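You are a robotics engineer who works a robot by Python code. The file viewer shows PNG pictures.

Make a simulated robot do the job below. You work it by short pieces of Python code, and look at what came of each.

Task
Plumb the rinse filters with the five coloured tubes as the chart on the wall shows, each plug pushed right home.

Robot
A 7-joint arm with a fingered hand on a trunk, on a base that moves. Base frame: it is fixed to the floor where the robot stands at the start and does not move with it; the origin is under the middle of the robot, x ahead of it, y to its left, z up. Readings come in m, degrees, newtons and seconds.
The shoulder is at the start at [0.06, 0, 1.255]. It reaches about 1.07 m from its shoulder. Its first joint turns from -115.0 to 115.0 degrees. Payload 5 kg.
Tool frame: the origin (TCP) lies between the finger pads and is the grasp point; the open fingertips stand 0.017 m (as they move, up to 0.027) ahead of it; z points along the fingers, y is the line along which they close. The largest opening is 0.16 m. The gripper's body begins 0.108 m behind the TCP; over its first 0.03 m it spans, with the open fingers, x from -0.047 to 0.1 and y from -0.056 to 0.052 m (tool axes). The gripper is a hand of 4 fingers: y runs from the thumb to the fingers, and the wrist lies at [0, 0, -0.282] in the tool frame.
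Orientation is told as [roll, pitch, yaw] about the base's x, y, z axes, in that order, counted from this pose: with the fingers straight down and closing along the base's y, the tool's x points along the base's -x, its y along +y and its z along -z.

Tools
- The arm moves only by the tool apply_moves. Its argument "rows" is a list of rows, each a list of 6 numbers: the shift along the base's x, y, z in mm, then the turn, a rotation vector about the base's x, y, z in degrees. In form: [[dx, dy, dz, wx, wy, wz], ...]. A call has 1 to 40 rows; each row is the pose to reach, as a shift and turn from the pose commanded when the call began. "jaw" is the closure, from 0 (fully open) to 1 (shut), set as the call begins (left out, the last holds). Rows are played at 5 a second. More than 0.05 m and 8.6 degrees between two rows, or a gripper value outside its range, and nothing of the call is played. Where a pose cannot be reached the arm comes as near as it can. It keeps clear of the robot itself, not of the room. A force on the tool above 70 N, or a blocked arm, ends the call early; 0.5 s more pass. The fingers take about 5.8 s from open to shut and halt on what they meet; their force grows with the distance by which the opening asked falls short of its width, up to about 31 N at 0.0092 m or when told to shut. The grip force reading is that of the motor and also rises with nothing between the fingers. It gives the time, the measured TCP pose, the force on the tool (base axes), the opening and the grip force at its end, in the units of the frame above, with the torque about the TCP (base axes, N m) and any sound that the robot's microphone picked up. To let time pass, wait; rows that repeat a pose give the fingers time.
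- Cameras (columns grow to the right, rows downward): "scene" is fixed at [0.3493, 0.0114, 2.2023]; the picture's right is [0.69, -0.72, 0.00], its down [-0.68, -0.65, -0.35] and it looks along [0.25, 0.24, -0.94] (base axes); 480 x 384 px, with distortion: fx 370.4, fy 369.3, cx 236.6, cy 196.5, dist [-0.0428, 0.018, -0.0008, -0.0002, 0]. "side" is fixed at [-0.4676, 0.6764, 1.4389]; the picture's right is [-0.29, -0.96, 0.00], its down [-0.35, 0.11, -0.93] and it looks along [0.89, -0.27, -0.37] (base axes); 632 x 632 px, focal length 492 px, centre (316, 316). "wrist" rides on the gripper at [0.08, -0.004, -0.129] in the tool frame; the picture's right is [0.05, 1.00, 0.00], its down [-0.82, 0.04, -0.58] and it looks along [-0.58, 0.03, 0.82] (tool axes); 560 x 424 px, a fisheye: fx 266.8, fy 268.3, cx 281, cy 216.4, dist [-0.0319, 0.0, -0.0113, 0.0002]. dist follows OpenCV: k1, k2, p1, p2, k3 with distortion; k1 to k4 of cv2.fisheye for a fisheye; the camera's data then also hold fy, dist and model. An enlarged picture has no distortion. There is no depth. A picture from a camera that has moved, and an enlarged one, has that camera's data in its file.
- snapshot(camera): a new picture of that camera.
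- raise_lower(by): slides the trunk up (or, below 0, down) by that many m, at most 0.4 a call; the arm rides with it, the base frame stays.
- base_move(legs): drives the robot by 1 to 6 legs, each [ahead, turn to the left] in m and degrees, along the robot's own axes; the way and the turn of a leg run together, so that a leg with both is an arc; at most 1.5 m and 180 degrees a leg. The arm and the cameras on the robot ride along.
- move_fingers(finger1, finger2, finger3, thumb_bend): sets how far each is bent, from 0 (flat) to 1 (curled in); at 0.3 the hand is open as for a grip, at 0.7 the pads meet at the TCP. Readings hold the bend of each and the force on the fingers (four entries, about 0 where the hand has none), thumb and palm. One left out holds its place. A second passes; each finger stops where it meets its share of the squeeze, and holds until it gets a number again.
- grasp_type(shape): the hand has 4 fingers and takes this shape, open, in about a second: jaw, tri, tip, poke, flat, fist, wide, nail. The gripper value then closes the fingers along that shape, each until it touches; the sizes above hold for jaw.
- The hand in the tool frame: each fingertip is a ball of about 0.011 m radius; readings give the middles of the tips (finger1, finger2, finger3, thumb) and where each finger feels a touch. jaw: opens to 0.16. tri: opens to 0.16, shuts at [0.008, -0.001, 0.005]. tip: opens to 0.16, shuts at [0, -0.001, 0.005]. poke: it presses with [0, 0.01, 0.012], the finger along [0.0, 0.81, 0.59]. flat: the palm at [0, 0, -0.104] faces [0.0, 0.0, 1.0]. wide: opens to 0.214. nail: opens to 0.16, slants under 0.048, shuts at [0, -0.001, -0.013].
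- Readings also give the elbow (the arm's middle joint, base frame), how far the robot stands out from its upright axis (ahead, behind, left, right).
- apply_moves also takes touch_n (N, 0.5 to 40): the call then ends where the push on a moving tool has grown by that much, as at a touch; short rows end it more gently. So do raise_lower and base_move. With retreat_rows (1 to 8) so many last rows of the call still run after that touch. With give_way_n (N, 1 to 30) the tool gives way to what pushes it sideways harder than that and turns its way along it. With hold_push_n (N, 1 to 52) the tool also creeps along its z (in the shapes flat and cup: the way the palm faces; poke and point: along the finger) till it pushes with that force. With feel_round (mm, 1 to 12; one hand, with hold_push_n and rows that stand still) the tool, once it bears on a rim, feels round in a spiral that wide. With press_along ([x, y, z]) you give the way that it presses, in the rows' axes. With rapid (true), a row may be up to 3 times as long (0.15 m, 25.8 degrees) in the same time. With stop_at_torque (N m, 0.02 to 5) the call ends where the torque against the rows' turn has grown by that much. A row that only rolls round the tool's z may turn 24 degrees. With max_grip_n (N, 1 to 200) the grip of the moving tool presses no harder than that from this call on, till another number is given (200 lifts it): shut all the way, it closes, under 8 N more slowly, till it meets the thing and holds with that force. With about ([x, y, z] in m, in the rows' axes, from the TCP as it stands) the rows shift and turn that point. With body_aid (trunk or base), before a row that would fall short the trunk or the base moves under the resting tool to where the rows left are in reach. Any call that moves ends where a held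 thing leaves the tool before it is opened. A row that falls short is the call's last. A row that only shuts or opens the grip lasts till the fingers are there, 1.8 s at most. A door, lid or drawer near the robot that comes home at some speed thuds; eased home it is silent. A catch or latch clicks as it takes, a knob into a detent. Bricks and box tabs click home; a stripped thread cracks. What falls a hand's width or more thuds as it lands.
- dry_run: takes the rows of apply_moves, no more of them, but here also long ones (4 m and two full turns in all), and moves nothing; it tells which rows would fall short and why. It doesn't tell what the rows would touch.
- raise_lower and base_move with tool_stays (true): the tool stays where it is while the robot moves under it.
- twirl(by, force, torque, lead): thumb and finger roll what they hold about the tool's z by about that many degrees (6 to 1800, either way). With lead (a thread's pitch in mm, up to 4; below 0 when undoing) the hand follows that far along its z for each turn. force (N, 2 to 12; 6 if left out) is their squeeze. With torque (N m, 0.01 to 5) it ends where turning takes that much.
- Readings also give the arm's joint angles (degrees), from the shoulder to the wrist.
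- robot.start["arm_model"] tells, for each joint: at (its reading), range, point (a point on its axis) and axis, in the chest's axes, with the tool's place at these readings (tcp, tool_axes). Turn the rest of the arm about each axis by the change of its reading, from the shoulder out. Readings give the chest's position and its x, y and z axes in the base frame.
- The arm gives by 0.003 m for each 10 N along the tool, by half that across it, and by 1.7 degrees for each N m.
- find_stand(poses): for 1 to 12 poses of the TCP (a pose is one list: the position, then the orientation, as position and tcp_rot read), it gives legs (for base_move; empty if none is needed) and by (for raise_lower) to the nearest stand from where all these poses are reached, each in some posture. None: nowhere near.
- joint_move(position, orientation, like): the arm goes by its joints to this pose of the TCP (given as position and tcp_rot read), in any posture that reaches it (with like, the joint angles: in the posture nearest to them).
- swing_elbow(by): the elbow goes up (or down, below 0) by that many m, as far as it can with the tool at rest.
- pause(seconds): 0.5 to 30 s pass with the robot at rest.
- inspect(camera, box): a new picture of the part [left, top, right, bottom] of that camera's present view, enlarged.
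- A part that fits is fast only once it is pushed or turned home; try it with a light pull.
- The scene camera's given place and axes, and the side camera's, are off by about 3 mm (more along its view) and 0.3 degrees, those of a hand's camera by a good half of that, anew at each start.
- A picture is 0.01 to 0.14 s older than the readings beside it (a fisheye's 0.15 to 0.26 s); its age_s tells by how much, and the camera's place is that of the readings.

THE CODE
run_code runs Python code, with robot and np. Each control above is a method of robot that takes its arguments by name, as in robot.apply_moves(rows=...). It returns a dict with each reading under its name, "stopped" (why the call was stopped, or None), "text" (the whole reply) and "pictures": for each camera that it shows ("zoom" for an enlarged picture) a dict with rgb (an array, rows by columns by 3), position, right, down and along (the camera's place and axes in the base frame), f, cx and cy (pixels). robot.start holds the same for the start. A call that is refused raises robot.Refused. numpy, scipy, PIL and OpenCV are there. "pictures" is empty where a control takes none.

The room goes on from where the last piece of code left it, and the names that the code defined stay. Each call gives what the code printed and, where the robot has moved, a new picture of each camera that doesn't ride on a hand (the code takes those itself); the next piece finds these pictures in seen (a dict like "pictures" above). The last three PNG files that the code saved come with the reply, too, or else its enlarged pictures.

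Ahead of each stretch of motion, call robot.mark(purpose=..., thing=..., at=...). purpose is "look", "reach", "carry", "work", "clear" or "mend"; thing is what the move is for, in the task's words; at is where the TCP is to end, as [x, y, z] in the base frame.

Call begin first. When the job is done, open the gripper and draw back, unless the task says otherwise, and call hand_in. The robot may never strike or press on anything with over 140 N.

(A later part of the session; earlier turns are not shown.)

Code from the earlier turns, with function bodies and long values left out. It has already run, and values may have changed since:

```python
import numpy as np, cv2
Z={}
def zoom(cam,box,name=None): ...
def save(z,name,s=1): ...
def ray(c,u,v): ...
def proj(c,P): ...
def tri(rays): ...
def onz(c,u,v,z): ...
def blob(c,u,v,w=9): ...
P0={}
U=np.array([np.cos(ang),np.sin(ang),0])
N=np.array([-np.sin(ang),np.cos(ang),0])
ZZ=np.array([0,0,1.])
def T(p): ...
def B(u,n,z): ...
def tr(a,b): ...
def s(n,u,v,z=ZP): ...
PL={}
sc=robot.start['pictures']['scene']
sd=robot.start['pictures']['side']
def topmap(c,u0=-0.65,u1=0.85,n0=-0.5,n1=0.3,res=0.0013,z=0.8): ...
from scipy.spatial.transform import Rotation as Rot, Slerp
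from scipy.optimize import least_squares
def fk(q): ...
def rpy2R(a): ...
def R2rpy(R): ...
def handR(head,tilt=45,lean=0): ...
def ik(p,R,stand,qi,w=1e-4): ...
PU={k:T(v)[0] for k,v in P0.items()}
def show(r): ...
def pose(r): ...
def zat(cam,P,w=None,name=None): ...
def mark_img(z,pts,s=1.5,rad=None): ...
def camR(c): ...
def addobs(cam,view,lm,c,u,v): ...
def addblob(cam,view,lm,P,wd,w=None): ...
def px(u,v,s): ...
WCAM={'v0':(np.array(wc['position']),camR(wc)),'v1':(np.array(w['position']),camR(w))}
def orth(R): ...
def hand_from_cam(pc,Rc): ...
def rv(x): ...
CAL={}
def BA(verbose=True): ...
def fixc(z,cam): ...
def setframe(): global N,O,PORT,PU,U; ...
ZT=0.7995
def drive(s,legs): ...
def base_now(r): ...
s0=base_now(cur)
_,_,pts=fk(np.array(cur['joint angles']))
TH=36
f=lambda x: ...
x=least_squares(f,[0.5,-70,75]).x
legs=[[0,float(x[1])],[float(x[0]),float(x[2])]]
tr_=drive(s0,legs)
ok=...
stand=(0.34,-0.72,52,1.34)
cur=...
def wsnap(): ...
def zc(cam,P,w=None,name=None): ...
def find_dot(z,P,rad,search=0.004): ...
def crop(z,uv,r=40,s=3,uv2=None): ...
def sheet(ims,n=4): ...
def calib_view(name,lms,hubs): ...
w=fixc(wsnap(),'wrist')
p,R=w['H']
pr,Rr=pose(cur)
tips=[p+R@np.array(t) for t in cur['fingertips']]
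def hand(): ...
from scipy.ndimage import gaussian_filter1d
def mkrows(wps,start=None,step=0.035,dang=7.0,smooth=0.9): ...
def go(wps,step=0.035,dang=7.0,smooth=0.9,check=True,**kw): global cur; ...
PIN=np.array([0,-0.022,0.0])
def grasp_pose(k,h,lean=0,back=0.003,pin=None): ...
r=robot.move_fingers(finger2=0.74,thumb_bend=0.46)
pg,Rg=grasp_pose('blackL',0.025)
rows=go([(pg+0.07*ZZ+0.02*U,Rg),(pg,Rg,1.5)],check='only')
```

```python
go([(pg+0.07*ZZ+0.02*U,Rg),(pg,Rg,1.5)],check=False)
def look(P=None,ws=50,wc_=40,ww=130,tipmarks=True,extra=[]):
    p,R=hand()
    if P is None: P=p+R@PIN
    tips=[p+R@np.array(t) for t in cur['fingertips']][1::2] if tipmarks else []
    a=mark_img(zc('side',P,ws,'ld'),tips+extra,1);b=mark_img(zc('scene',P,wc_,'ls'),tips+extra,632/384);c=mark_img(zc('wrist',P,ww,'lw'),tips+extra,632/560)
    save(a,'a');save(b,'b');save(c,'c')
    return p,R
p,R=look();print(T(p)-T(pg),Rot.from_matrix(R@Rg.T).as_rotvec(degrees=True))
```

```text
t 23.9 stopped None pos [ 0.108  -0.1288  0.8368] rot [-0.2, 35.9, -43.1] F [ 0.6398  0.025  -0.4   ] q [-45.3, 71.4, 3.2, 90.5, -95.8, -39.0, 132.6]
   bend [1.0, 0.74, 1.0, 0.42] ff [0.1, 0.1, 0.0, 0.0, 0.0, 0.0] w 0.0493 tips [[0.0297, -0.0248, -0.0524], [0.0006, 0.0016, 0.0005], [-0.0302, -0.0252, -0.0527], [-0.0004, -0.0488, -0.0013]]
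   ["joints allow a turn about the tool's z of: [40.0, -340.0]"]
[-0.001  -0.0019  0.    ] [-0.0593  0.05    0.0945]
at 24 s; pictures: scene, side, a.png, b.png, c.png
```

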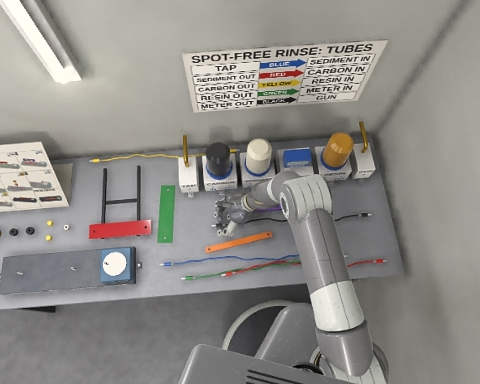

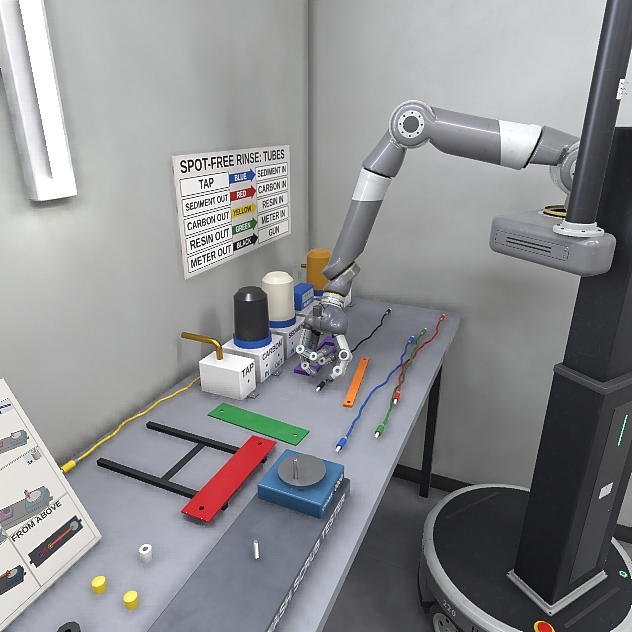

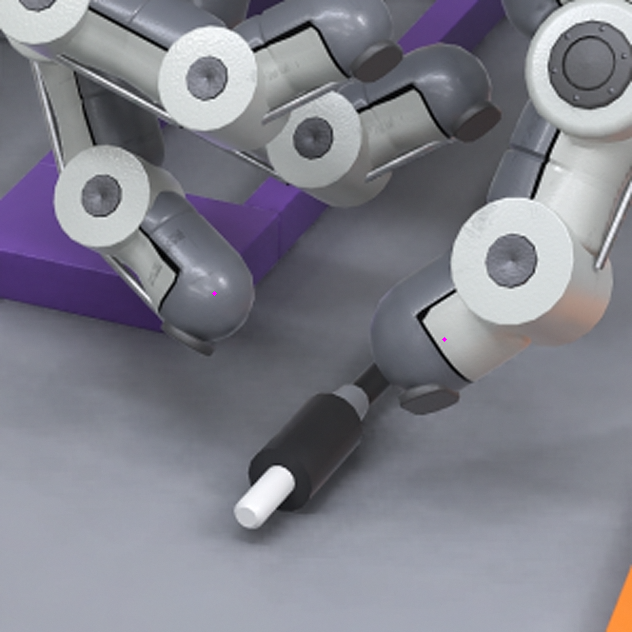

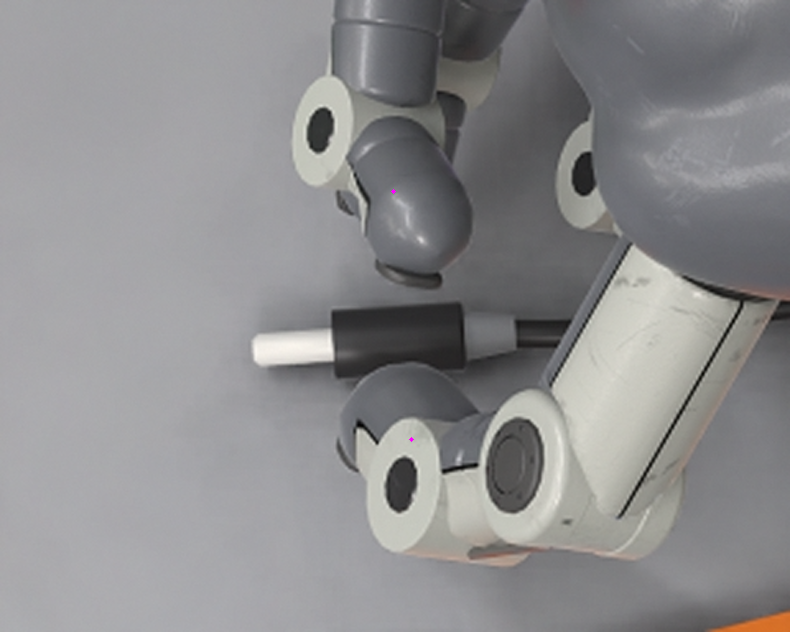

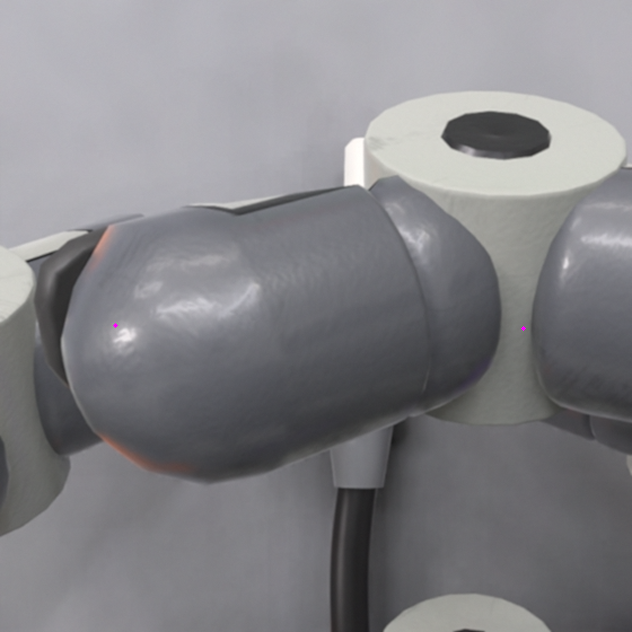

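```python
def hub_fix(cams=('side','scene'),hubs=('hP','hD'),img=None):
    p,R=hand();rs=[];ims=[]
    for cam in cams:
        z=zc(cam,p+R@(CAL['L']['hP']+CAL['L']['hD'])/2)
        for l in hubs:
            P=p+R@CAL['L'][l];b=find_dot(z,P,0.004,0.002);o,d=ray(z,*b[:2]);rs.append((o-P,d));ims.append(crop(z,b,uv2=proj(z,P)[0]))
    A=np.eye(3)*0.02;bb=np.zeros(3)
    for o,d in rs:
        M=np.eye(3)-np.outer(d,d);A+=M;bb+=M@o
    e=np.linalg.solve(A,bb)
    if img: save(sheet(ims),img)
    return e,[round(1e3*np.linalg.norm(np.cross(e-o,d)),2) for o,d in rs]
def V(v): return np.array([v@U,v@N,v[2]])
e,rs=hub_fix();print(V(e)*1e3,rs)
PIN=np.array([0,-0.0207,-0.001])
pg,Rg=grasp_pose('blackL',0.0,lean=2.5)
go([(pg-e+0.008*ZZ,Rg),(pg-e-0.001*ZZ,Rg,3)],step=0.005,check=False,touch_n=2.0)
p,R=look();print(T(p+R@PIN))
```

```text
[-0.1309  1.3294  0.8213] [np.float64(0.15), np.float64(0.12), np.float64(0.14), np.float64(0.16)]
t 26.2 stopped stopped in row 9: the force on the tool changed by as much as was asked; the commanded pose now lies on the row's line, as far along as the tool got pos [ 0.108  -0.1297  0.8132] rot [-3.2, 35.9, -45.0] F [0.1566 1.1939 1.4   ] q [-45.9, 75.3, 2.0, 85.9, -97.8, -41.7, 137.6]
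   bend [1.0, 0.74, 1.0, 0.44] ff [0.0, 0.4, 0.0, 0.0, 0.1, 0.0] w 0.0473 tips [[0.0297, -0.0248, -0.0524], [-0.0002, 0.0016, -0.0002], [-0.0302, -0.0252, -0.0527], [-0.0008, -0.0474, -0.0024]]
   ['touch: [-, [-0.0054, -0.0029, 0.0121], -, -]', "joints allow a turn about the tool's z of: [30.0, -340.0]", "stopped in row 9: the force on the tool changed by as much as was asked; the commanded pose now lies on the row's line, as far along as the tool got"]
[ 0.1079 -0.1499  0.8152]
at 26 s; pictures: scene, side, a.png, b.png, c.png
```

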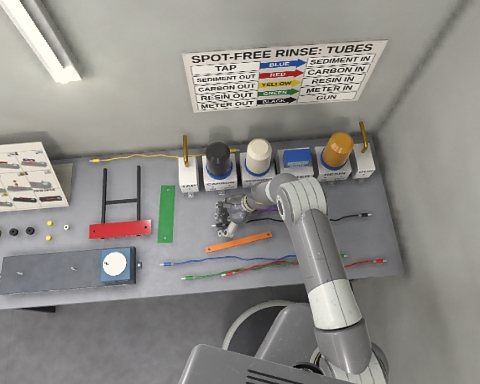

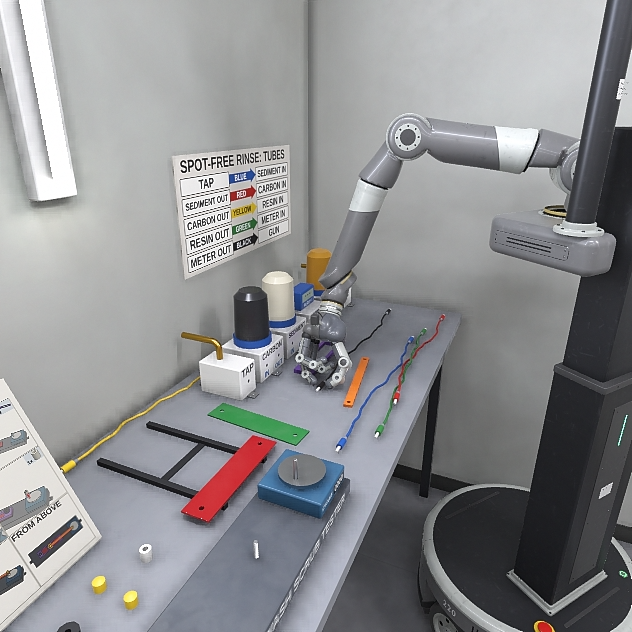

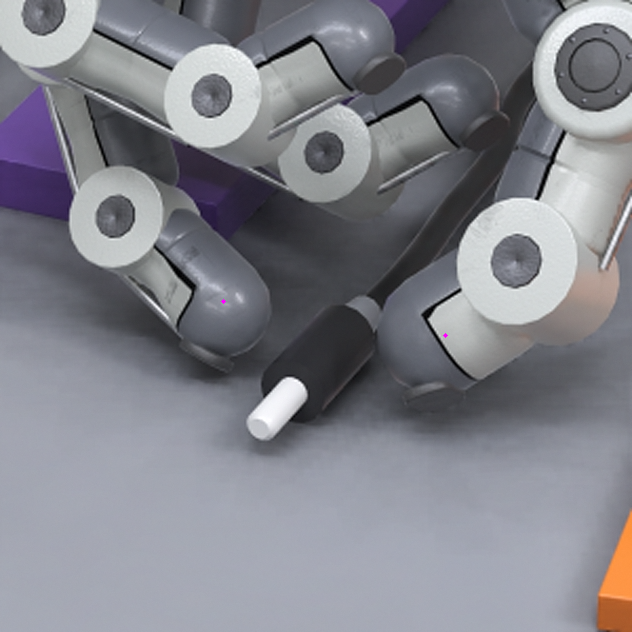

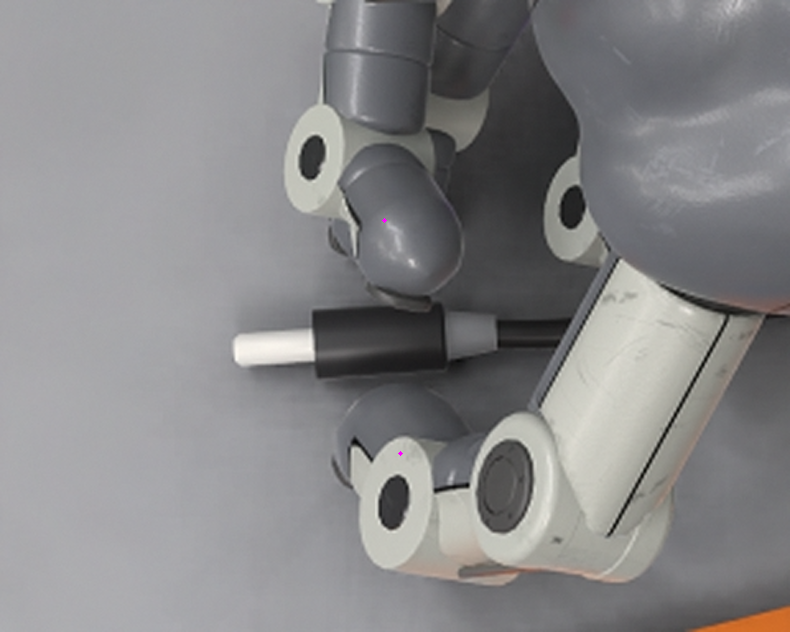

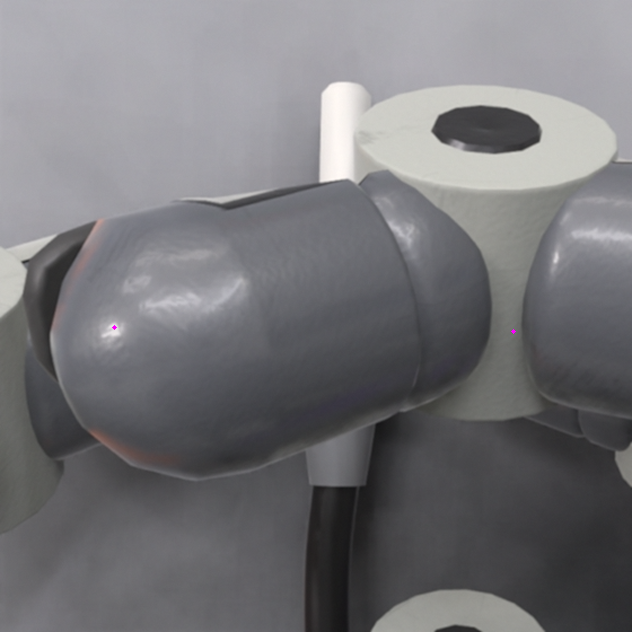

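```python
def ext(r):
    ex=[l for l in r['text'].split('\n') if l.split(':')[0] not in robot.start and not l.startswith('joints allow')]
    if ex: print('  ',ex)
def fingers(f,t):
    global cur
    cur=robot.move_fingers(finger2=f,thumb_bend=t);show(cur);ext(cur);print('   gf',cur['gripper_force']);return cur
cur=robot.apply_moves(rows=[[0,0,-1.2,0,0,0]]);show(cur);ext(cur)
fingers(0.82,0.58)
p,R=look();print(T(p+R@PIN))
```

```text
t 26.8 stopped None pos [ 0.1078 -0.1292  0.8128] rot [-3.3, 36.0, -44.9] F [-0.0101 -0.1411  2.    ] q [-45.9, 75.4, 2.0, 85.7, -97.8, -41.7, 137.6]
   bend [1.0, 0.74, 1.0, 0.44] ff [0.0, 2.2, 0.1, 0.1, 0.0, 0.1] w 0.0471 tips [[0.0297, -0.0248, -0.0524], [0.0004, 0.001, -0.0004], [-0.0302, -0.0252, -0.0527], [-0.0008, -0.0474, -0.0024]]
   ['touch: [-, [-0.0064, -0.0035, 0.0121], -, -]']
t 28.0 stopped None pos [ 0.1085 -0.1296  0.8135] rot [-3.4, 36.0, -44.9] F [-0.2167 -0.0553  2.5   ] q [-45.9, 75.4, 2.0, 85.8, -97.9, -41.8, 137.7]
   bend [1.0, 0.76, 1.0, 0.43] ff [0.0, 8.2, 0.0, 0.0, 8.4, 0.1] w 0.041 tips [[0.0297, -0.0248, -0.0524], [-0.0001, -0.0018, -0.0031], [-0.0302, -0.0252, -0.0527], [-0.0002, -0.028, -0.0057]]
   ['mean force: [-0.2, -0.13, 1.78]', 'touch: [-, [-0.003, -0.008, 0.0046], -, [-0.0033, -0.0212, 0.0065]]']
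   gf 7.9
[ 0.1066 -0.1496  0.8146]
at 28 s; pictures: scene, side, a.png, b.png, c.png
```

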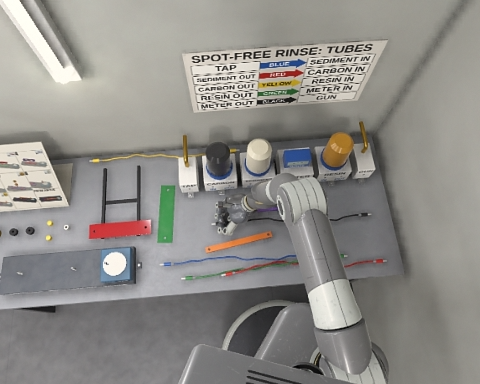

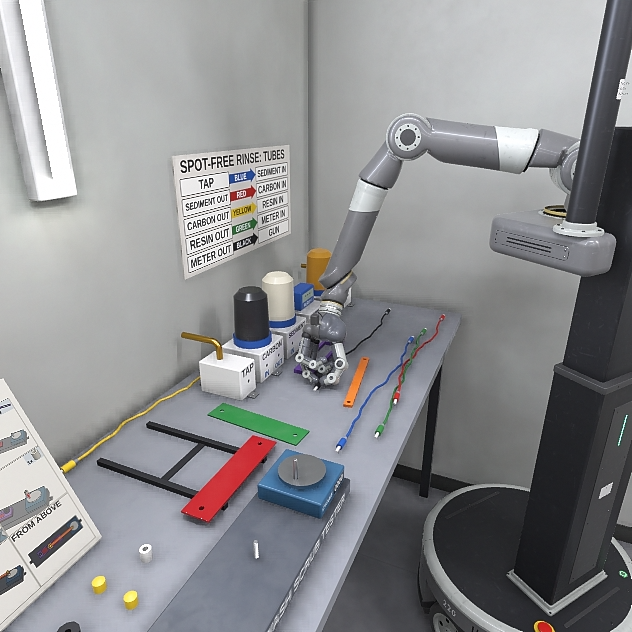

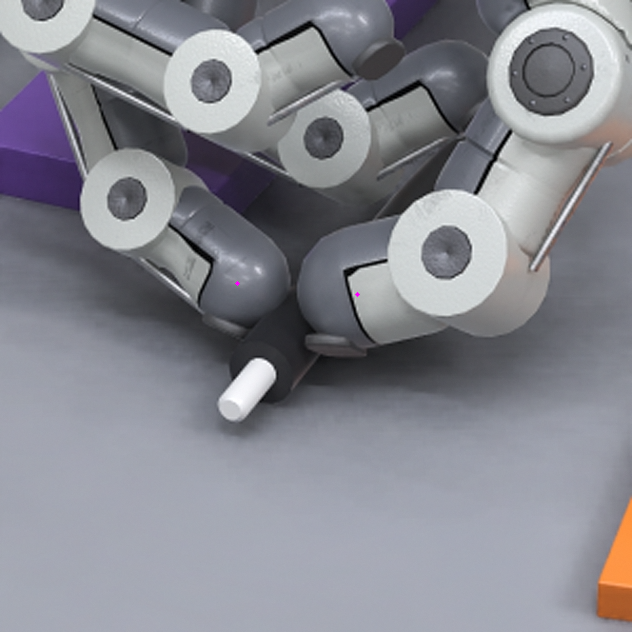

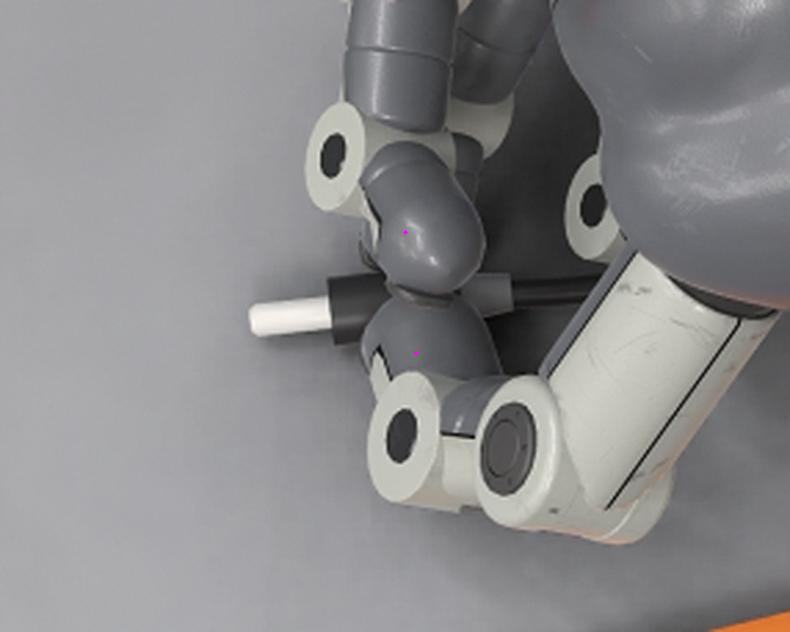

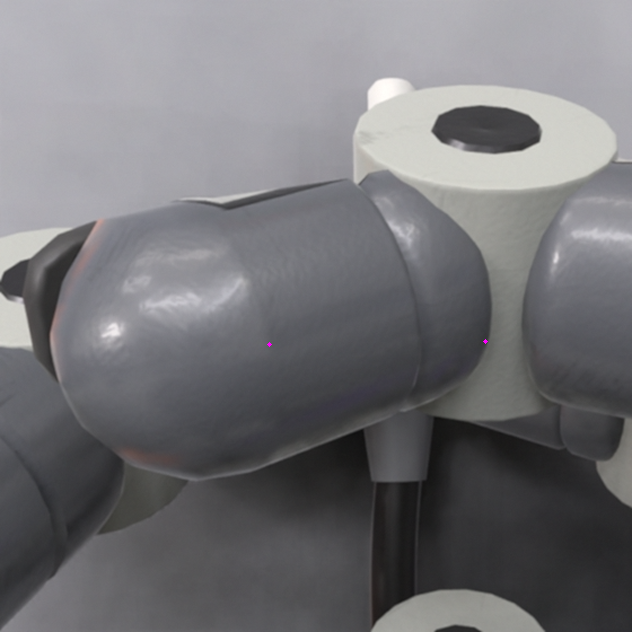

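```python
e,rs=hub_fix();print(V(e)*1e3,rs)
Pt,er=tri([ray(Z['ld'],232,411),ray(Z['ls'],*px(249,321,632/384))]);print(T(Pt),er)
print('tip in tool',R.T@(Pt-p-e))
o,d=ray(Z['lw'],*px(390,82,632/560));print('wrist ray miss',np.linalg.norm(np.cross(Pt-e-o,d)))
Pb=onz(Z['ls'],*px(513,295,632/384),Pt[2]);print(T(Pb),R.T@(Pb-p-e),np.linalg.norm(Pb-Pt))
for t in cur['fingertips'][1::2]+[[-0.003,-0.008,0.0046],[-0.0033,-0.0212,0.0065]]: print(T(p+e+R@np.array(t)))
print(cur.keys())
save(mark_img(zc('side',p+R@np.array([0,-0.013,0.004]),26),[],1.5),'a')
```

```text
[ 2.3257 -0.005   0.1432] [np.float64(0.16), np.float64(0.15), np.float64(0.14), np.float64(0.16)]
[ 0.0763 -0.1438  0.806 ] [np.float64(0.00018871093567609056), np.float64(0.0001887109356759603)]
tip in tool [ 0.0215 -0.0158  0.0252]
wrist ray miss 0.00032874658052290605
[ 0.129  -0.1429  0.806 ] [-0.021  -0.0129 -0.0059] 0.05275084364741463
[ 0.111  -0.1307  0.8156]
[ 0.1116 -0.1569  0.8188]
[ 0.1085 -0.1372  0.8079]
[ 0.1071 -0.1504  0.8068]
dict_keys(['stopped', 'text', 'clock', 'position', 'tcp_rot', 'wrist_force', 'mean force', 'torque', 'width', 'gripper_force', 'shape', 'bend', 'finger forces', 'fingertips', 'touch', 'joint angles', 'elbow', 'trunk travel left (down, up)', 'robot x, y, heading', 'stands out', 'chest position', 'chest axes', 'pictures'])
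at 28 s; pictures: a.png
```

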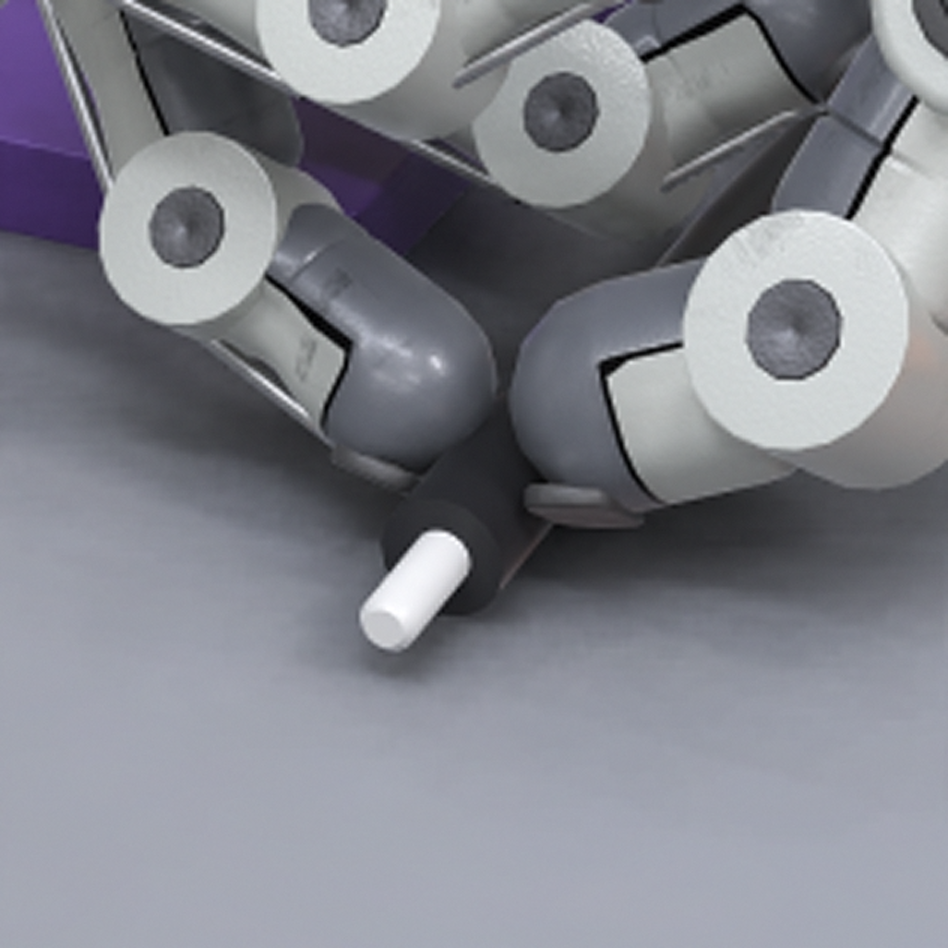

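```python
fingers(0.88,0.66)
p,R=hand()
save(mark_img(zc('side',p+R@np.array([0,-0.013,0.004]),26),[],1.5),'a')
save(mark_img(zc('wrist',p+R@PIN,130),[],1.2),'b')
```

```text
t 28.9 stopped None pos [ 0.1093 -0.1291  0.8129] rot [-3.2, 36.0, -44.9] F [ 0.0655 -0.0756 -0.3   ] q [-45.9, 75.5, 2.0, 85.7, -97.9, -41.7, 137.6]
   bend [1.0, 0.78, 1.0, 0.53] ff [0.0, 4.2, 0.0, 0.0, 4.1, 0.1] w 0.04 tips [[0.0297, -0.0248, -0.0524], [-0.0007, -0.0052, -0.0056], [-0.0302, -0.0252, -0.0527], [-0.0001, -0.0329, -0.0075]]
   ['mean force: [0.06, 0.02, 0.79]', 'touch: [-, [-0.0049, -0.0119, 0.0034], -, [-0.003, -0.0257, 0.0037]]']
   gf 3.8
at 29 s; pictures: scene, side, a.png, b.png
```

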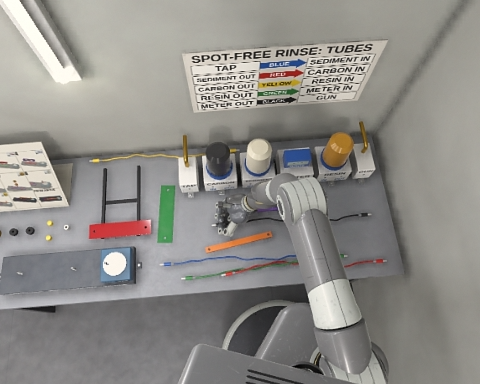

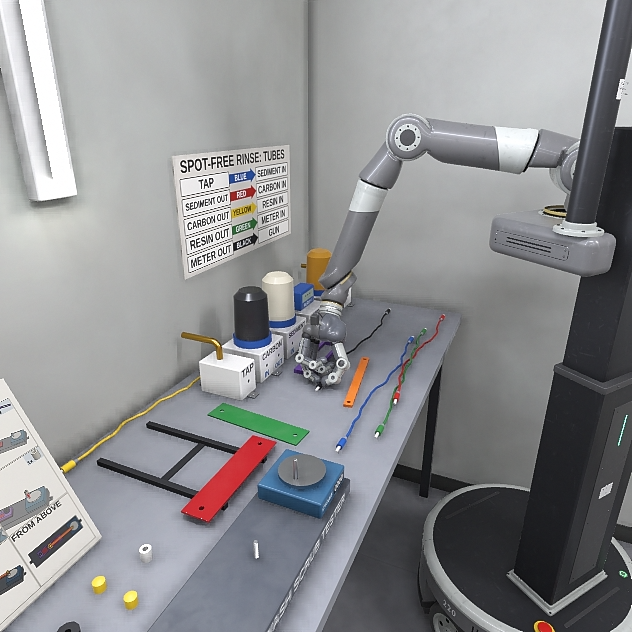

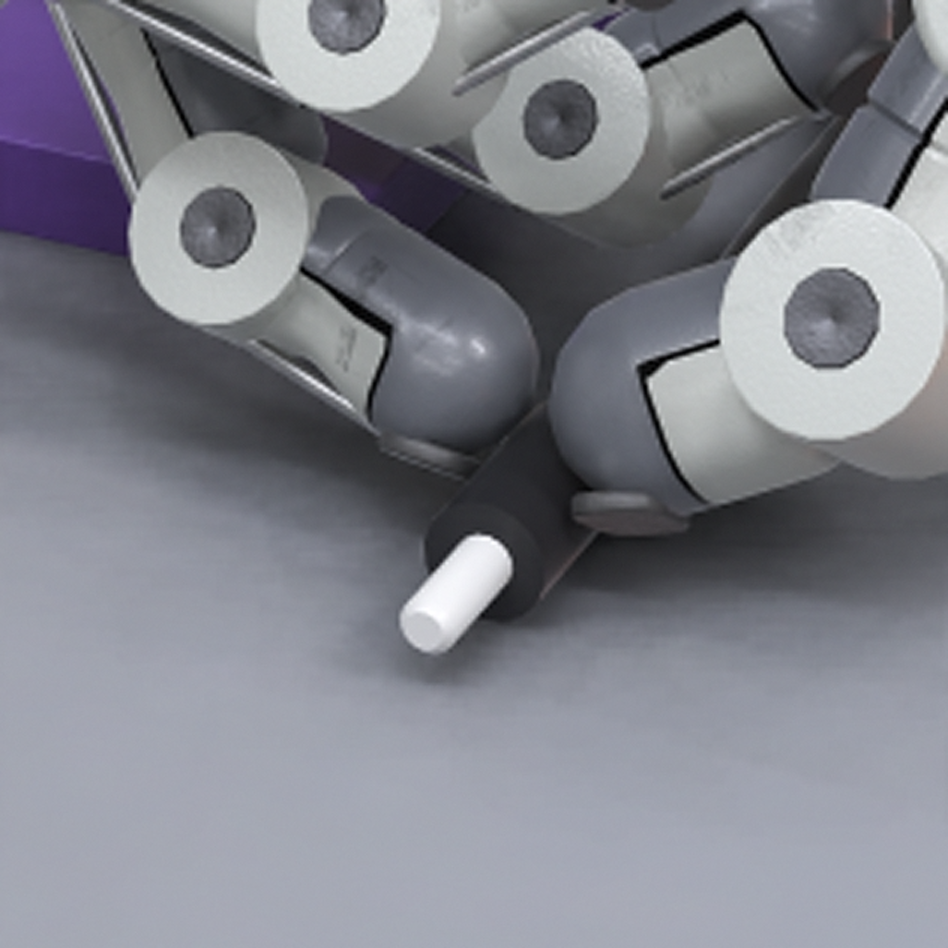

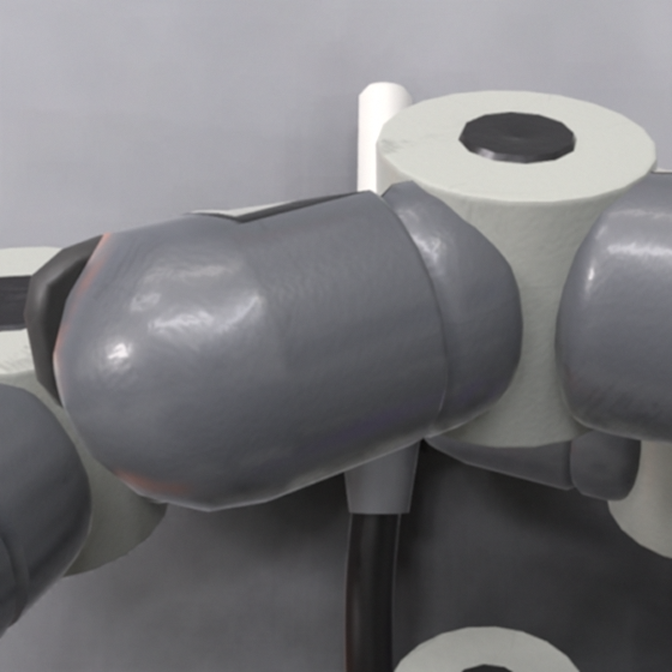

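```python
r=robot.snapshot(camera='wrist');print(r.keys(),r['text'])
cur=robot.pause(seconds=0.5);show(cur);ext(cur)
```

```text
dict_keys(['stopped', 'text', 'taken', 'pictures']) taken
t 29.4 stopped None pos [ 0.1091 -0.1291  0.8129] rot [-3.2, 36.0, -44.9] F [-0.7957  0.766  -0.2   ] q [-45.9, 75.5, 2.0, 85.7, -97.8, -41.7, 137.6]
   bend [1.0, 0.78, 1.0, 0.52] ff [0.1, 3.9, 0.0, 0.0, 3.9, 0.0] w 0.0396 tips [[0.0297, -0.0248, -0.0524], [-0.0004, -0.007, -0.0069], [-0.0302, -0.0252, -0.0527], [-0.0005, -0.0321, -0.0084]]
   ['mean force: [-0.32, 0.35, -0.18]', 'touch: [-, [-0.0052, -0.0123, 0.0032], -, [-0.0025, -0.0249, -0.0003]]']
at 29 s; pictures: scene, side
```

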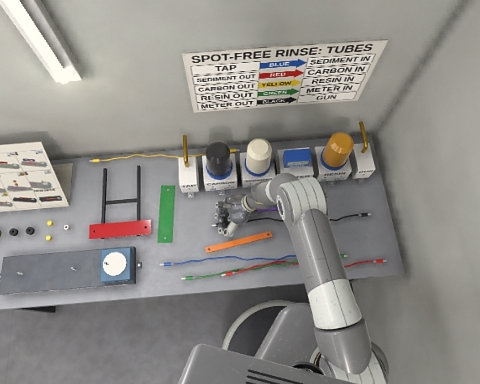

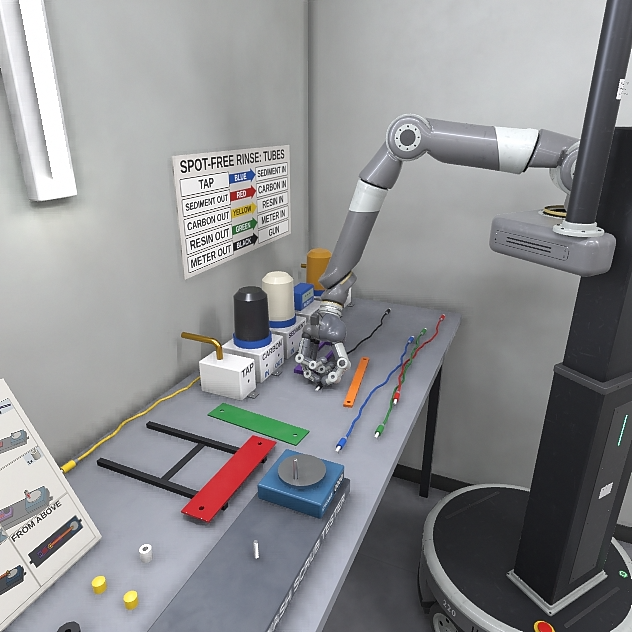

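```python
robot.mark(purpose='mend',thing='black tube plug',at=cur['position'])
fingers(0.73,0.49)
p,R=look(ws=40,wc_=36)
```

```text
t 30.7 stopped None pos [ 0.1096 -0.127   0.8143] rot [-3.0, 35.9, -44.8] F [0.9321 0.1458 4.9   ] q [-45.9, 75.3, 2.0, 85.8, -97.8, -41.8, 137.6]
   bend [1.0, 0.74, 1.0, 0.45] ff [0.1, 4.3, 0.0, 0.1, 0.0, 0.0] w 0.0451 tips [[0.0297, -0.0248, -0.0524], [-0.0001, 0.0014, 0.0014], [-0.0302, -0.0252, -0.0527], [-0.0003, -0.0401, -0.0032]]
   ['mean force: [1.21, 0.6, 3.13]', 'touch: [-, [-0.0066, -0.0023, 0.0144], -, -]']
   gf 2.1
at 31 s; pictures: scene, side, a.png, b.png, c.png
```

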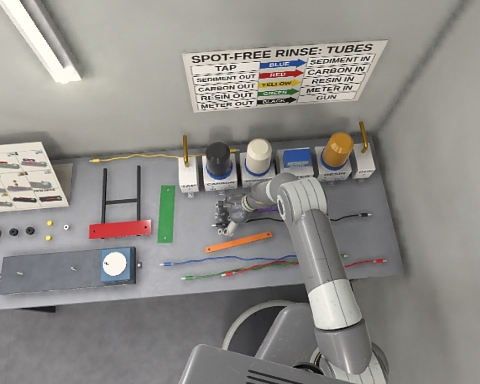

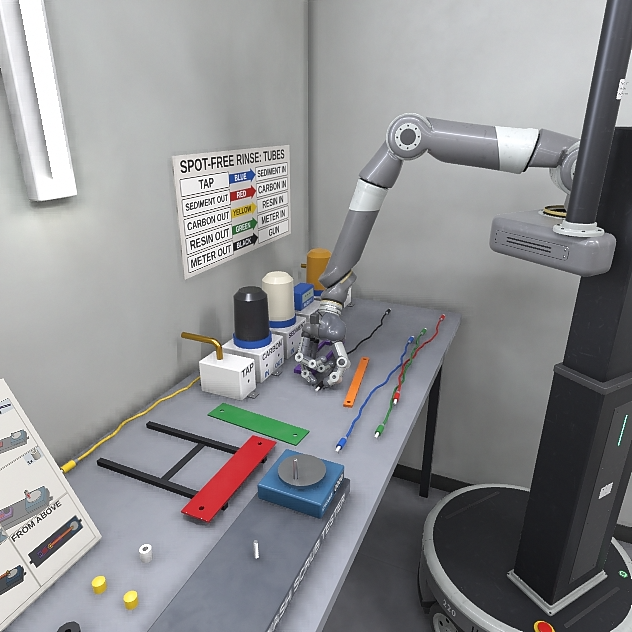

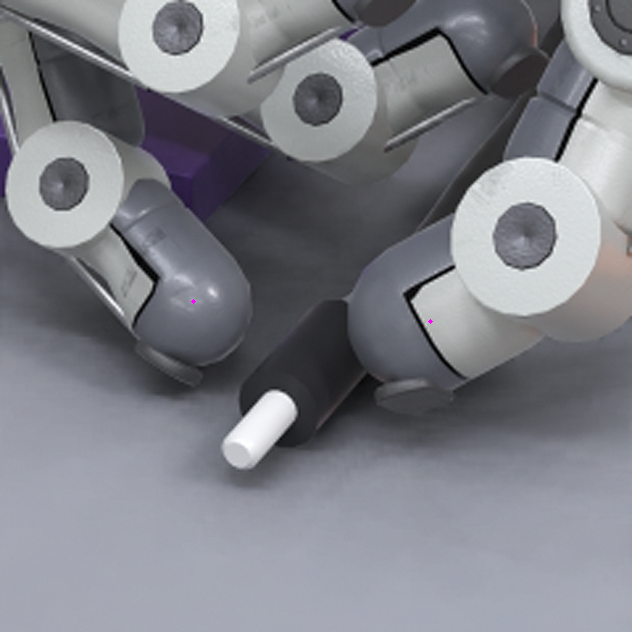

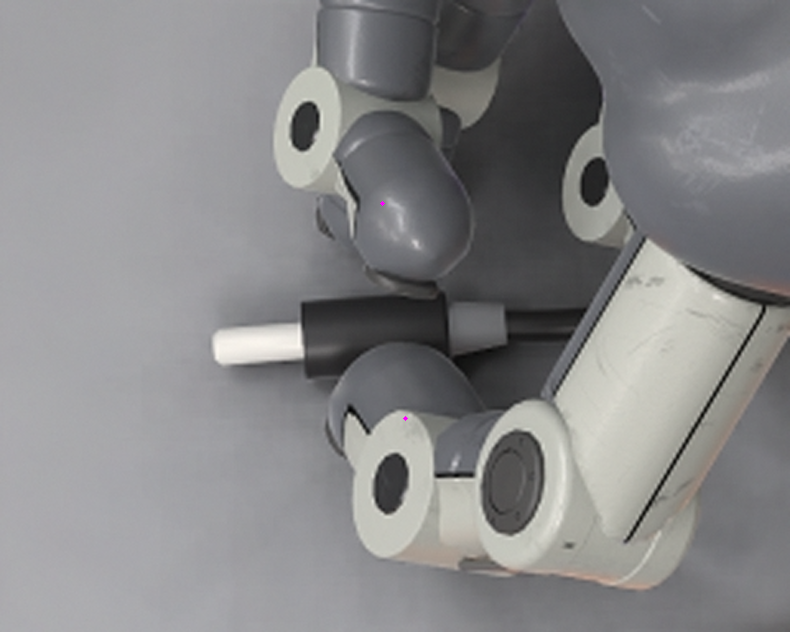

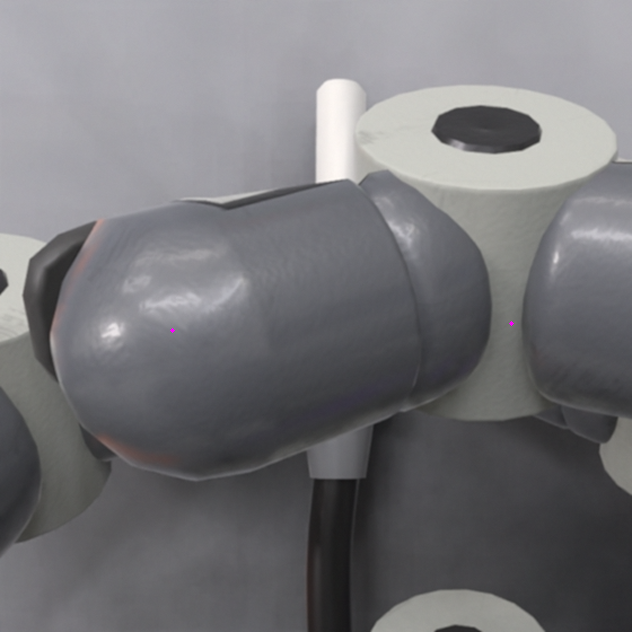

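```python
fwd=-U
rows=[list(np.r_[N*0.8*k/2,fwd*-5.5*k/2]) for k in (1,2)]
cur=robot.apply_moves(rows=rows);show(cur);ext(cur)
fingers(0.78,0.58)
p,R=look(ws=40,wc_=36)
```

```text
t 31.6 stopped None pos [ 0.109  -0.1257  0.8149] rot [3.7, 36.4, -41.1] F [-0.2315  0.7255  8.    ] q [-43.4, 74.3, 5.5, 90.0, -91.1, -35.4, 122.6]
   bend [1.0, 0.74, 1.0, 0.45] ff [0.0, 4.7, 0.0, 0.1, 3.1, 0.0] w 0.0449 tips [[0.0297, -0.0248, -0.0524], [0.0, 0.001, 0.0034], [-0.0302, -0.0252, -0.0527], [-0.0003, -0.0401, -0.0032]]
   ['touch: [-, [-0.0056, -0.0022, 0.0142], -, [-0.0064, -0.0359, 0.011]]']
t 32.8 stopped None pos [ 0.1092 -0.1286  0.8131] rot [3.6, 36.3, -41.1] F [-0.3327 -0.685   2.3   ] q [-43.3, 74.5, 5.5, 90.0, -90.9, -35.3, 122.2]
   bend [1.0, 0.76, 1.0, 0.58] ff [0.0, 8.5, 0.0, 0.0, 9.8, 0.1] w 0.0415 tips [[0.0297, -0.0248, -0.0524], [-0.0004, -0.0011, -0.0027], [-0.0302, -0.0252, -0.0527], [-0.0003, -0.027, -0.0055]]
   ['mean force: [-0.73, -0.56, 2.93]', 'touch: [-, [-0.002, -0.0069, 0.0018], -, [-0.0026, -0.0193, -0.0002]]']
   gf 9.1
at 33 s; pictures: scene, side, a.png, b.png, c.png
```

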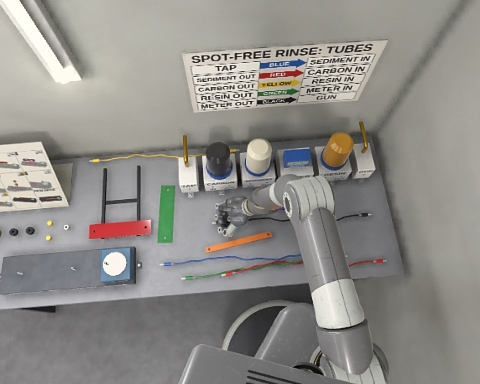

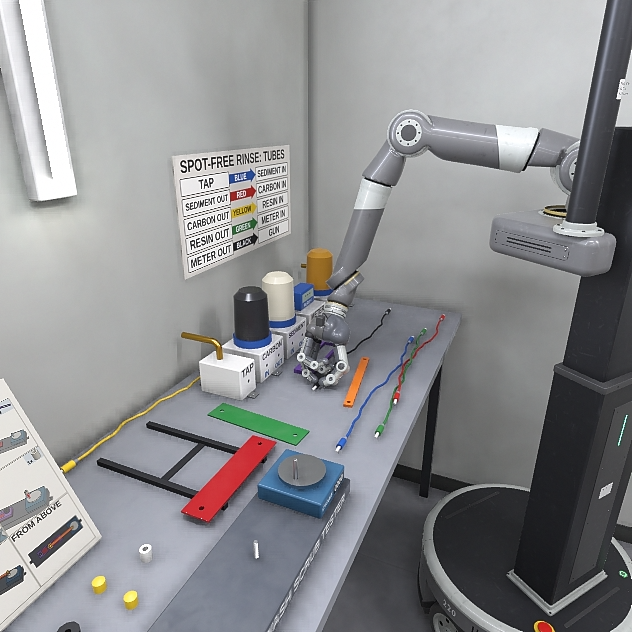

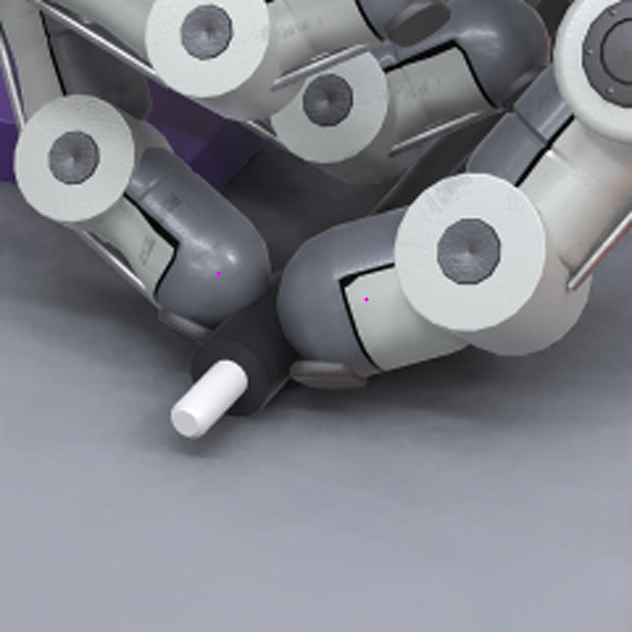

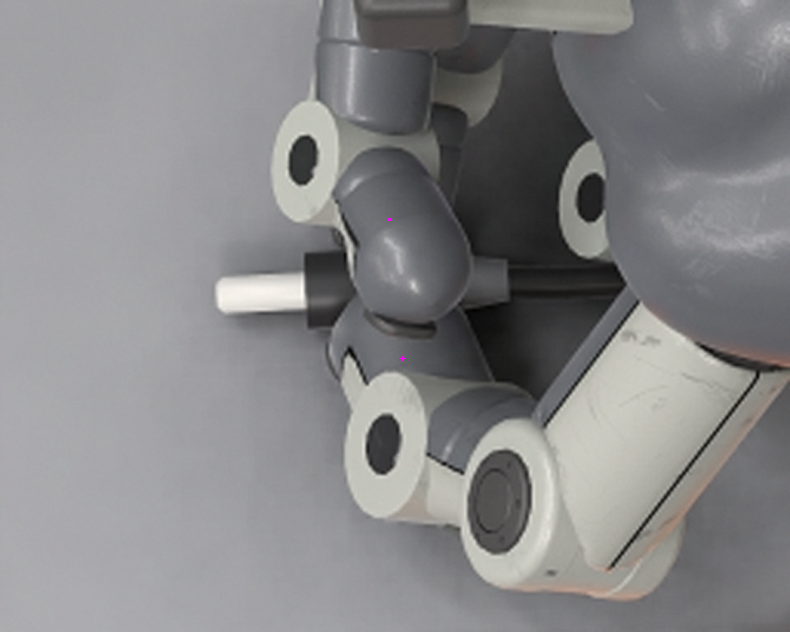

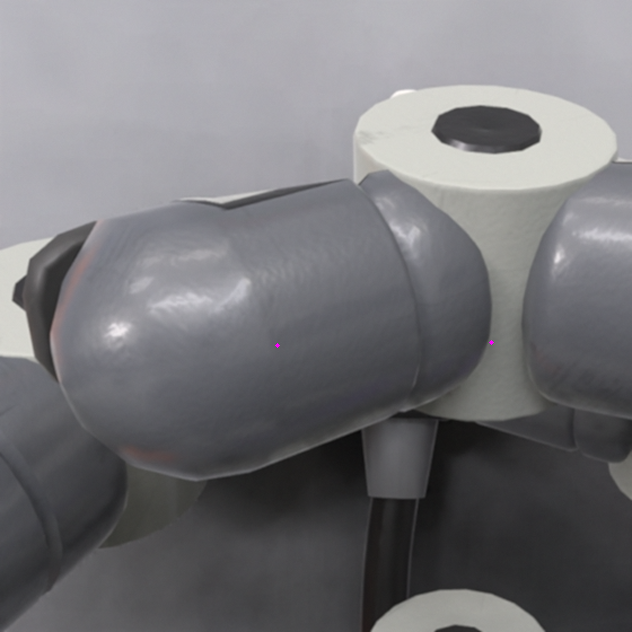

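```python
robot.mark(purpose='carry',thing='black tube plug',at=(PORT['MO']-N*0.04).tolist())
cur=robot.apply_moves(rows=[[0,0,z,0,0,0] for z in (5,13,25,42,60,70)]);show(cur);ext(cur)
p,R=look(ws=50,wc_=40)
```

```text
t 34.5 stopped None pos [ 0.1092 -0.1269  0.8823] rot [3.7, 36.3, -41.0] F [ 0.3726 -0.7357  1.3   ] q [-43.8, 64.8, 4.8, 97.1, -93.1, -36.5, 126.9]
   bend [1.0, 0.76, 1.0, 0.58] ff [0.1, 8.2, 0.0, 0.1, 8.4, 0.0] w 0.0421 tips [[0.0297, -0.0248, -0.0524], [0.0004, -0.0023, -0.0043], [-0.0302, -0.0252, -0.0527], [-0.0003, -0.027, -0.0055]]
   ['touch: [-, [-0.0062, -0.0089, 0.0062], -, [-0.0045, -0.0213, 0.0074]]']
at 35 s; pictures: scene, side, a.png, b.png, c.png
```

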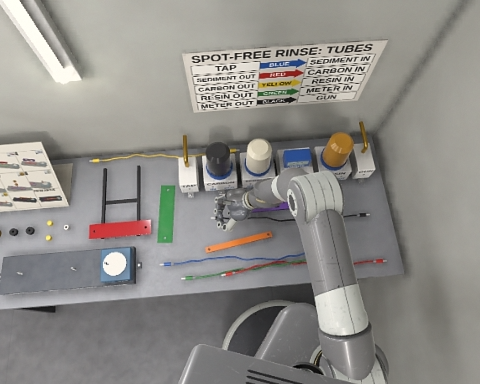

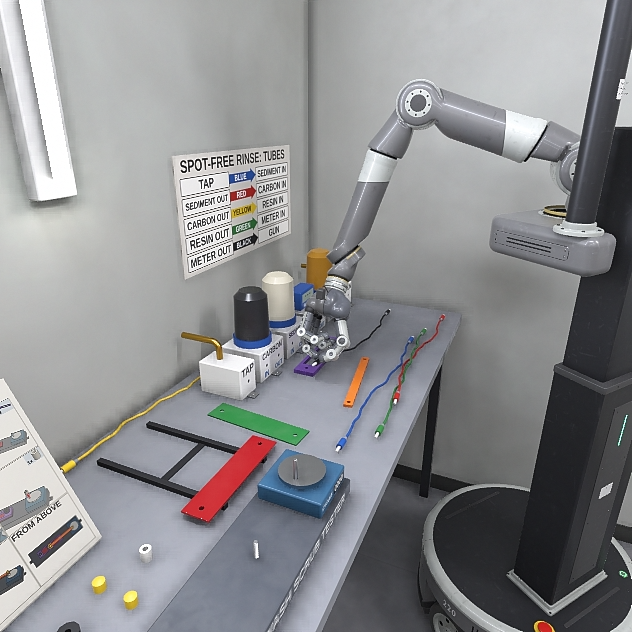

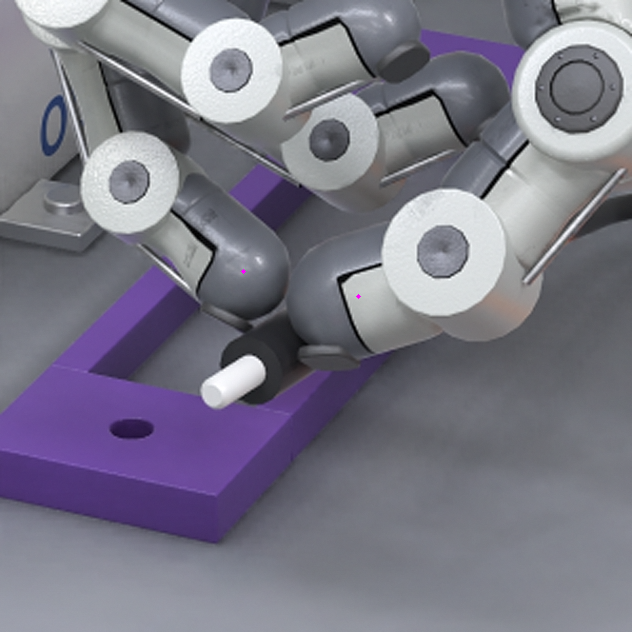

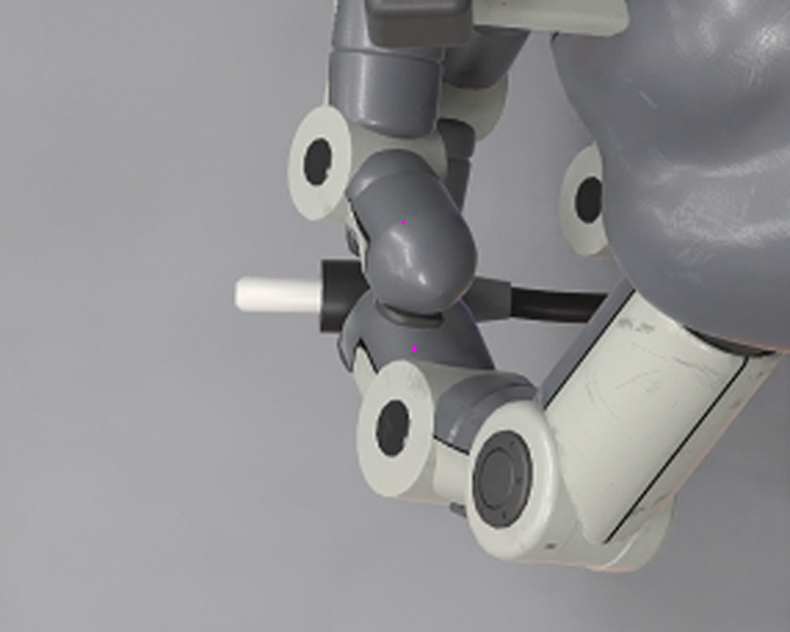

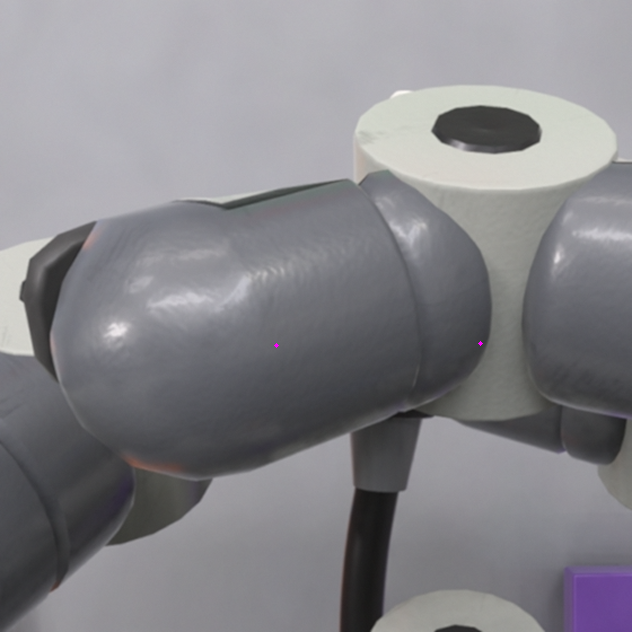

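```python
e,rs=hub_fix();print(V(e)*1e3,rs)
k=632/384
Pt,er=tri([ray(Z['ld'],212.5,395.5),ray(Z['ls'],*px(235,294,k))]);print(T(Pt),er)
Pb,er=tri([ray(Z['ld'],250,370.5),ray(Z['ls'],*px(322,296,k))]);print(T(Pb),er)
o,d=ray(Z['lw'],*px(377,491,632/560))
Pe,er=tri([(o+e,d),ray(Z['ls'],*px(511,300,k))]);print(T(Pe),er)
for a,b in ((Pt,Pb),(Pt,Pe)):
    d=V(a-b);print(np.linalg.norm(d),np.degrees(np.arctan2(d[1],d[0])),np.degrees(np.arcsin(d[2]/np.linalg.norm(d))))
print([R.T@(x-p-e) for x in (Pt,Pb,Pe)])
save(mark_img(zc('side',p+R@np.array([0,-0.013,0.004]),26),[],1.5),'a')
save(mark_img(zc('side',p+0.15*U-0.04*ZZ,110),[],1.5),'b')
```

```text
[0.4365 0.3317 0.5686] [np.float64(0.19), np.float64(0.12), np.float64(0.07), np.float64(0.14)]
[ 0.0784 -0.1388  0.8751] [np.float64(2.372448670344003e-05), np.float64(2.372448670345618e-05)]
[ 0.0947 -0.1398  0.873 ] [np.float64(0.00019749250937121224), np.float64(0.00019749250937120641)]
[ 0.1307 -0.1431  0.8701] [np.float64(7.403495941970106e-05), np.float64(7.403495941977929e-05)]
0.016517041810633983 176.54142079943685 7.274663968147961
0.05272071084127595 175.3431450620909 5.4443753619435125
[array([ 0.0208, -0.0127,  0.0239]), array([ 0.0064, -0.0131,  0.0158]), array([-0.0243, -0.0151, -0.0033])]
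at 35 s; pictures: a.png, b.png
```

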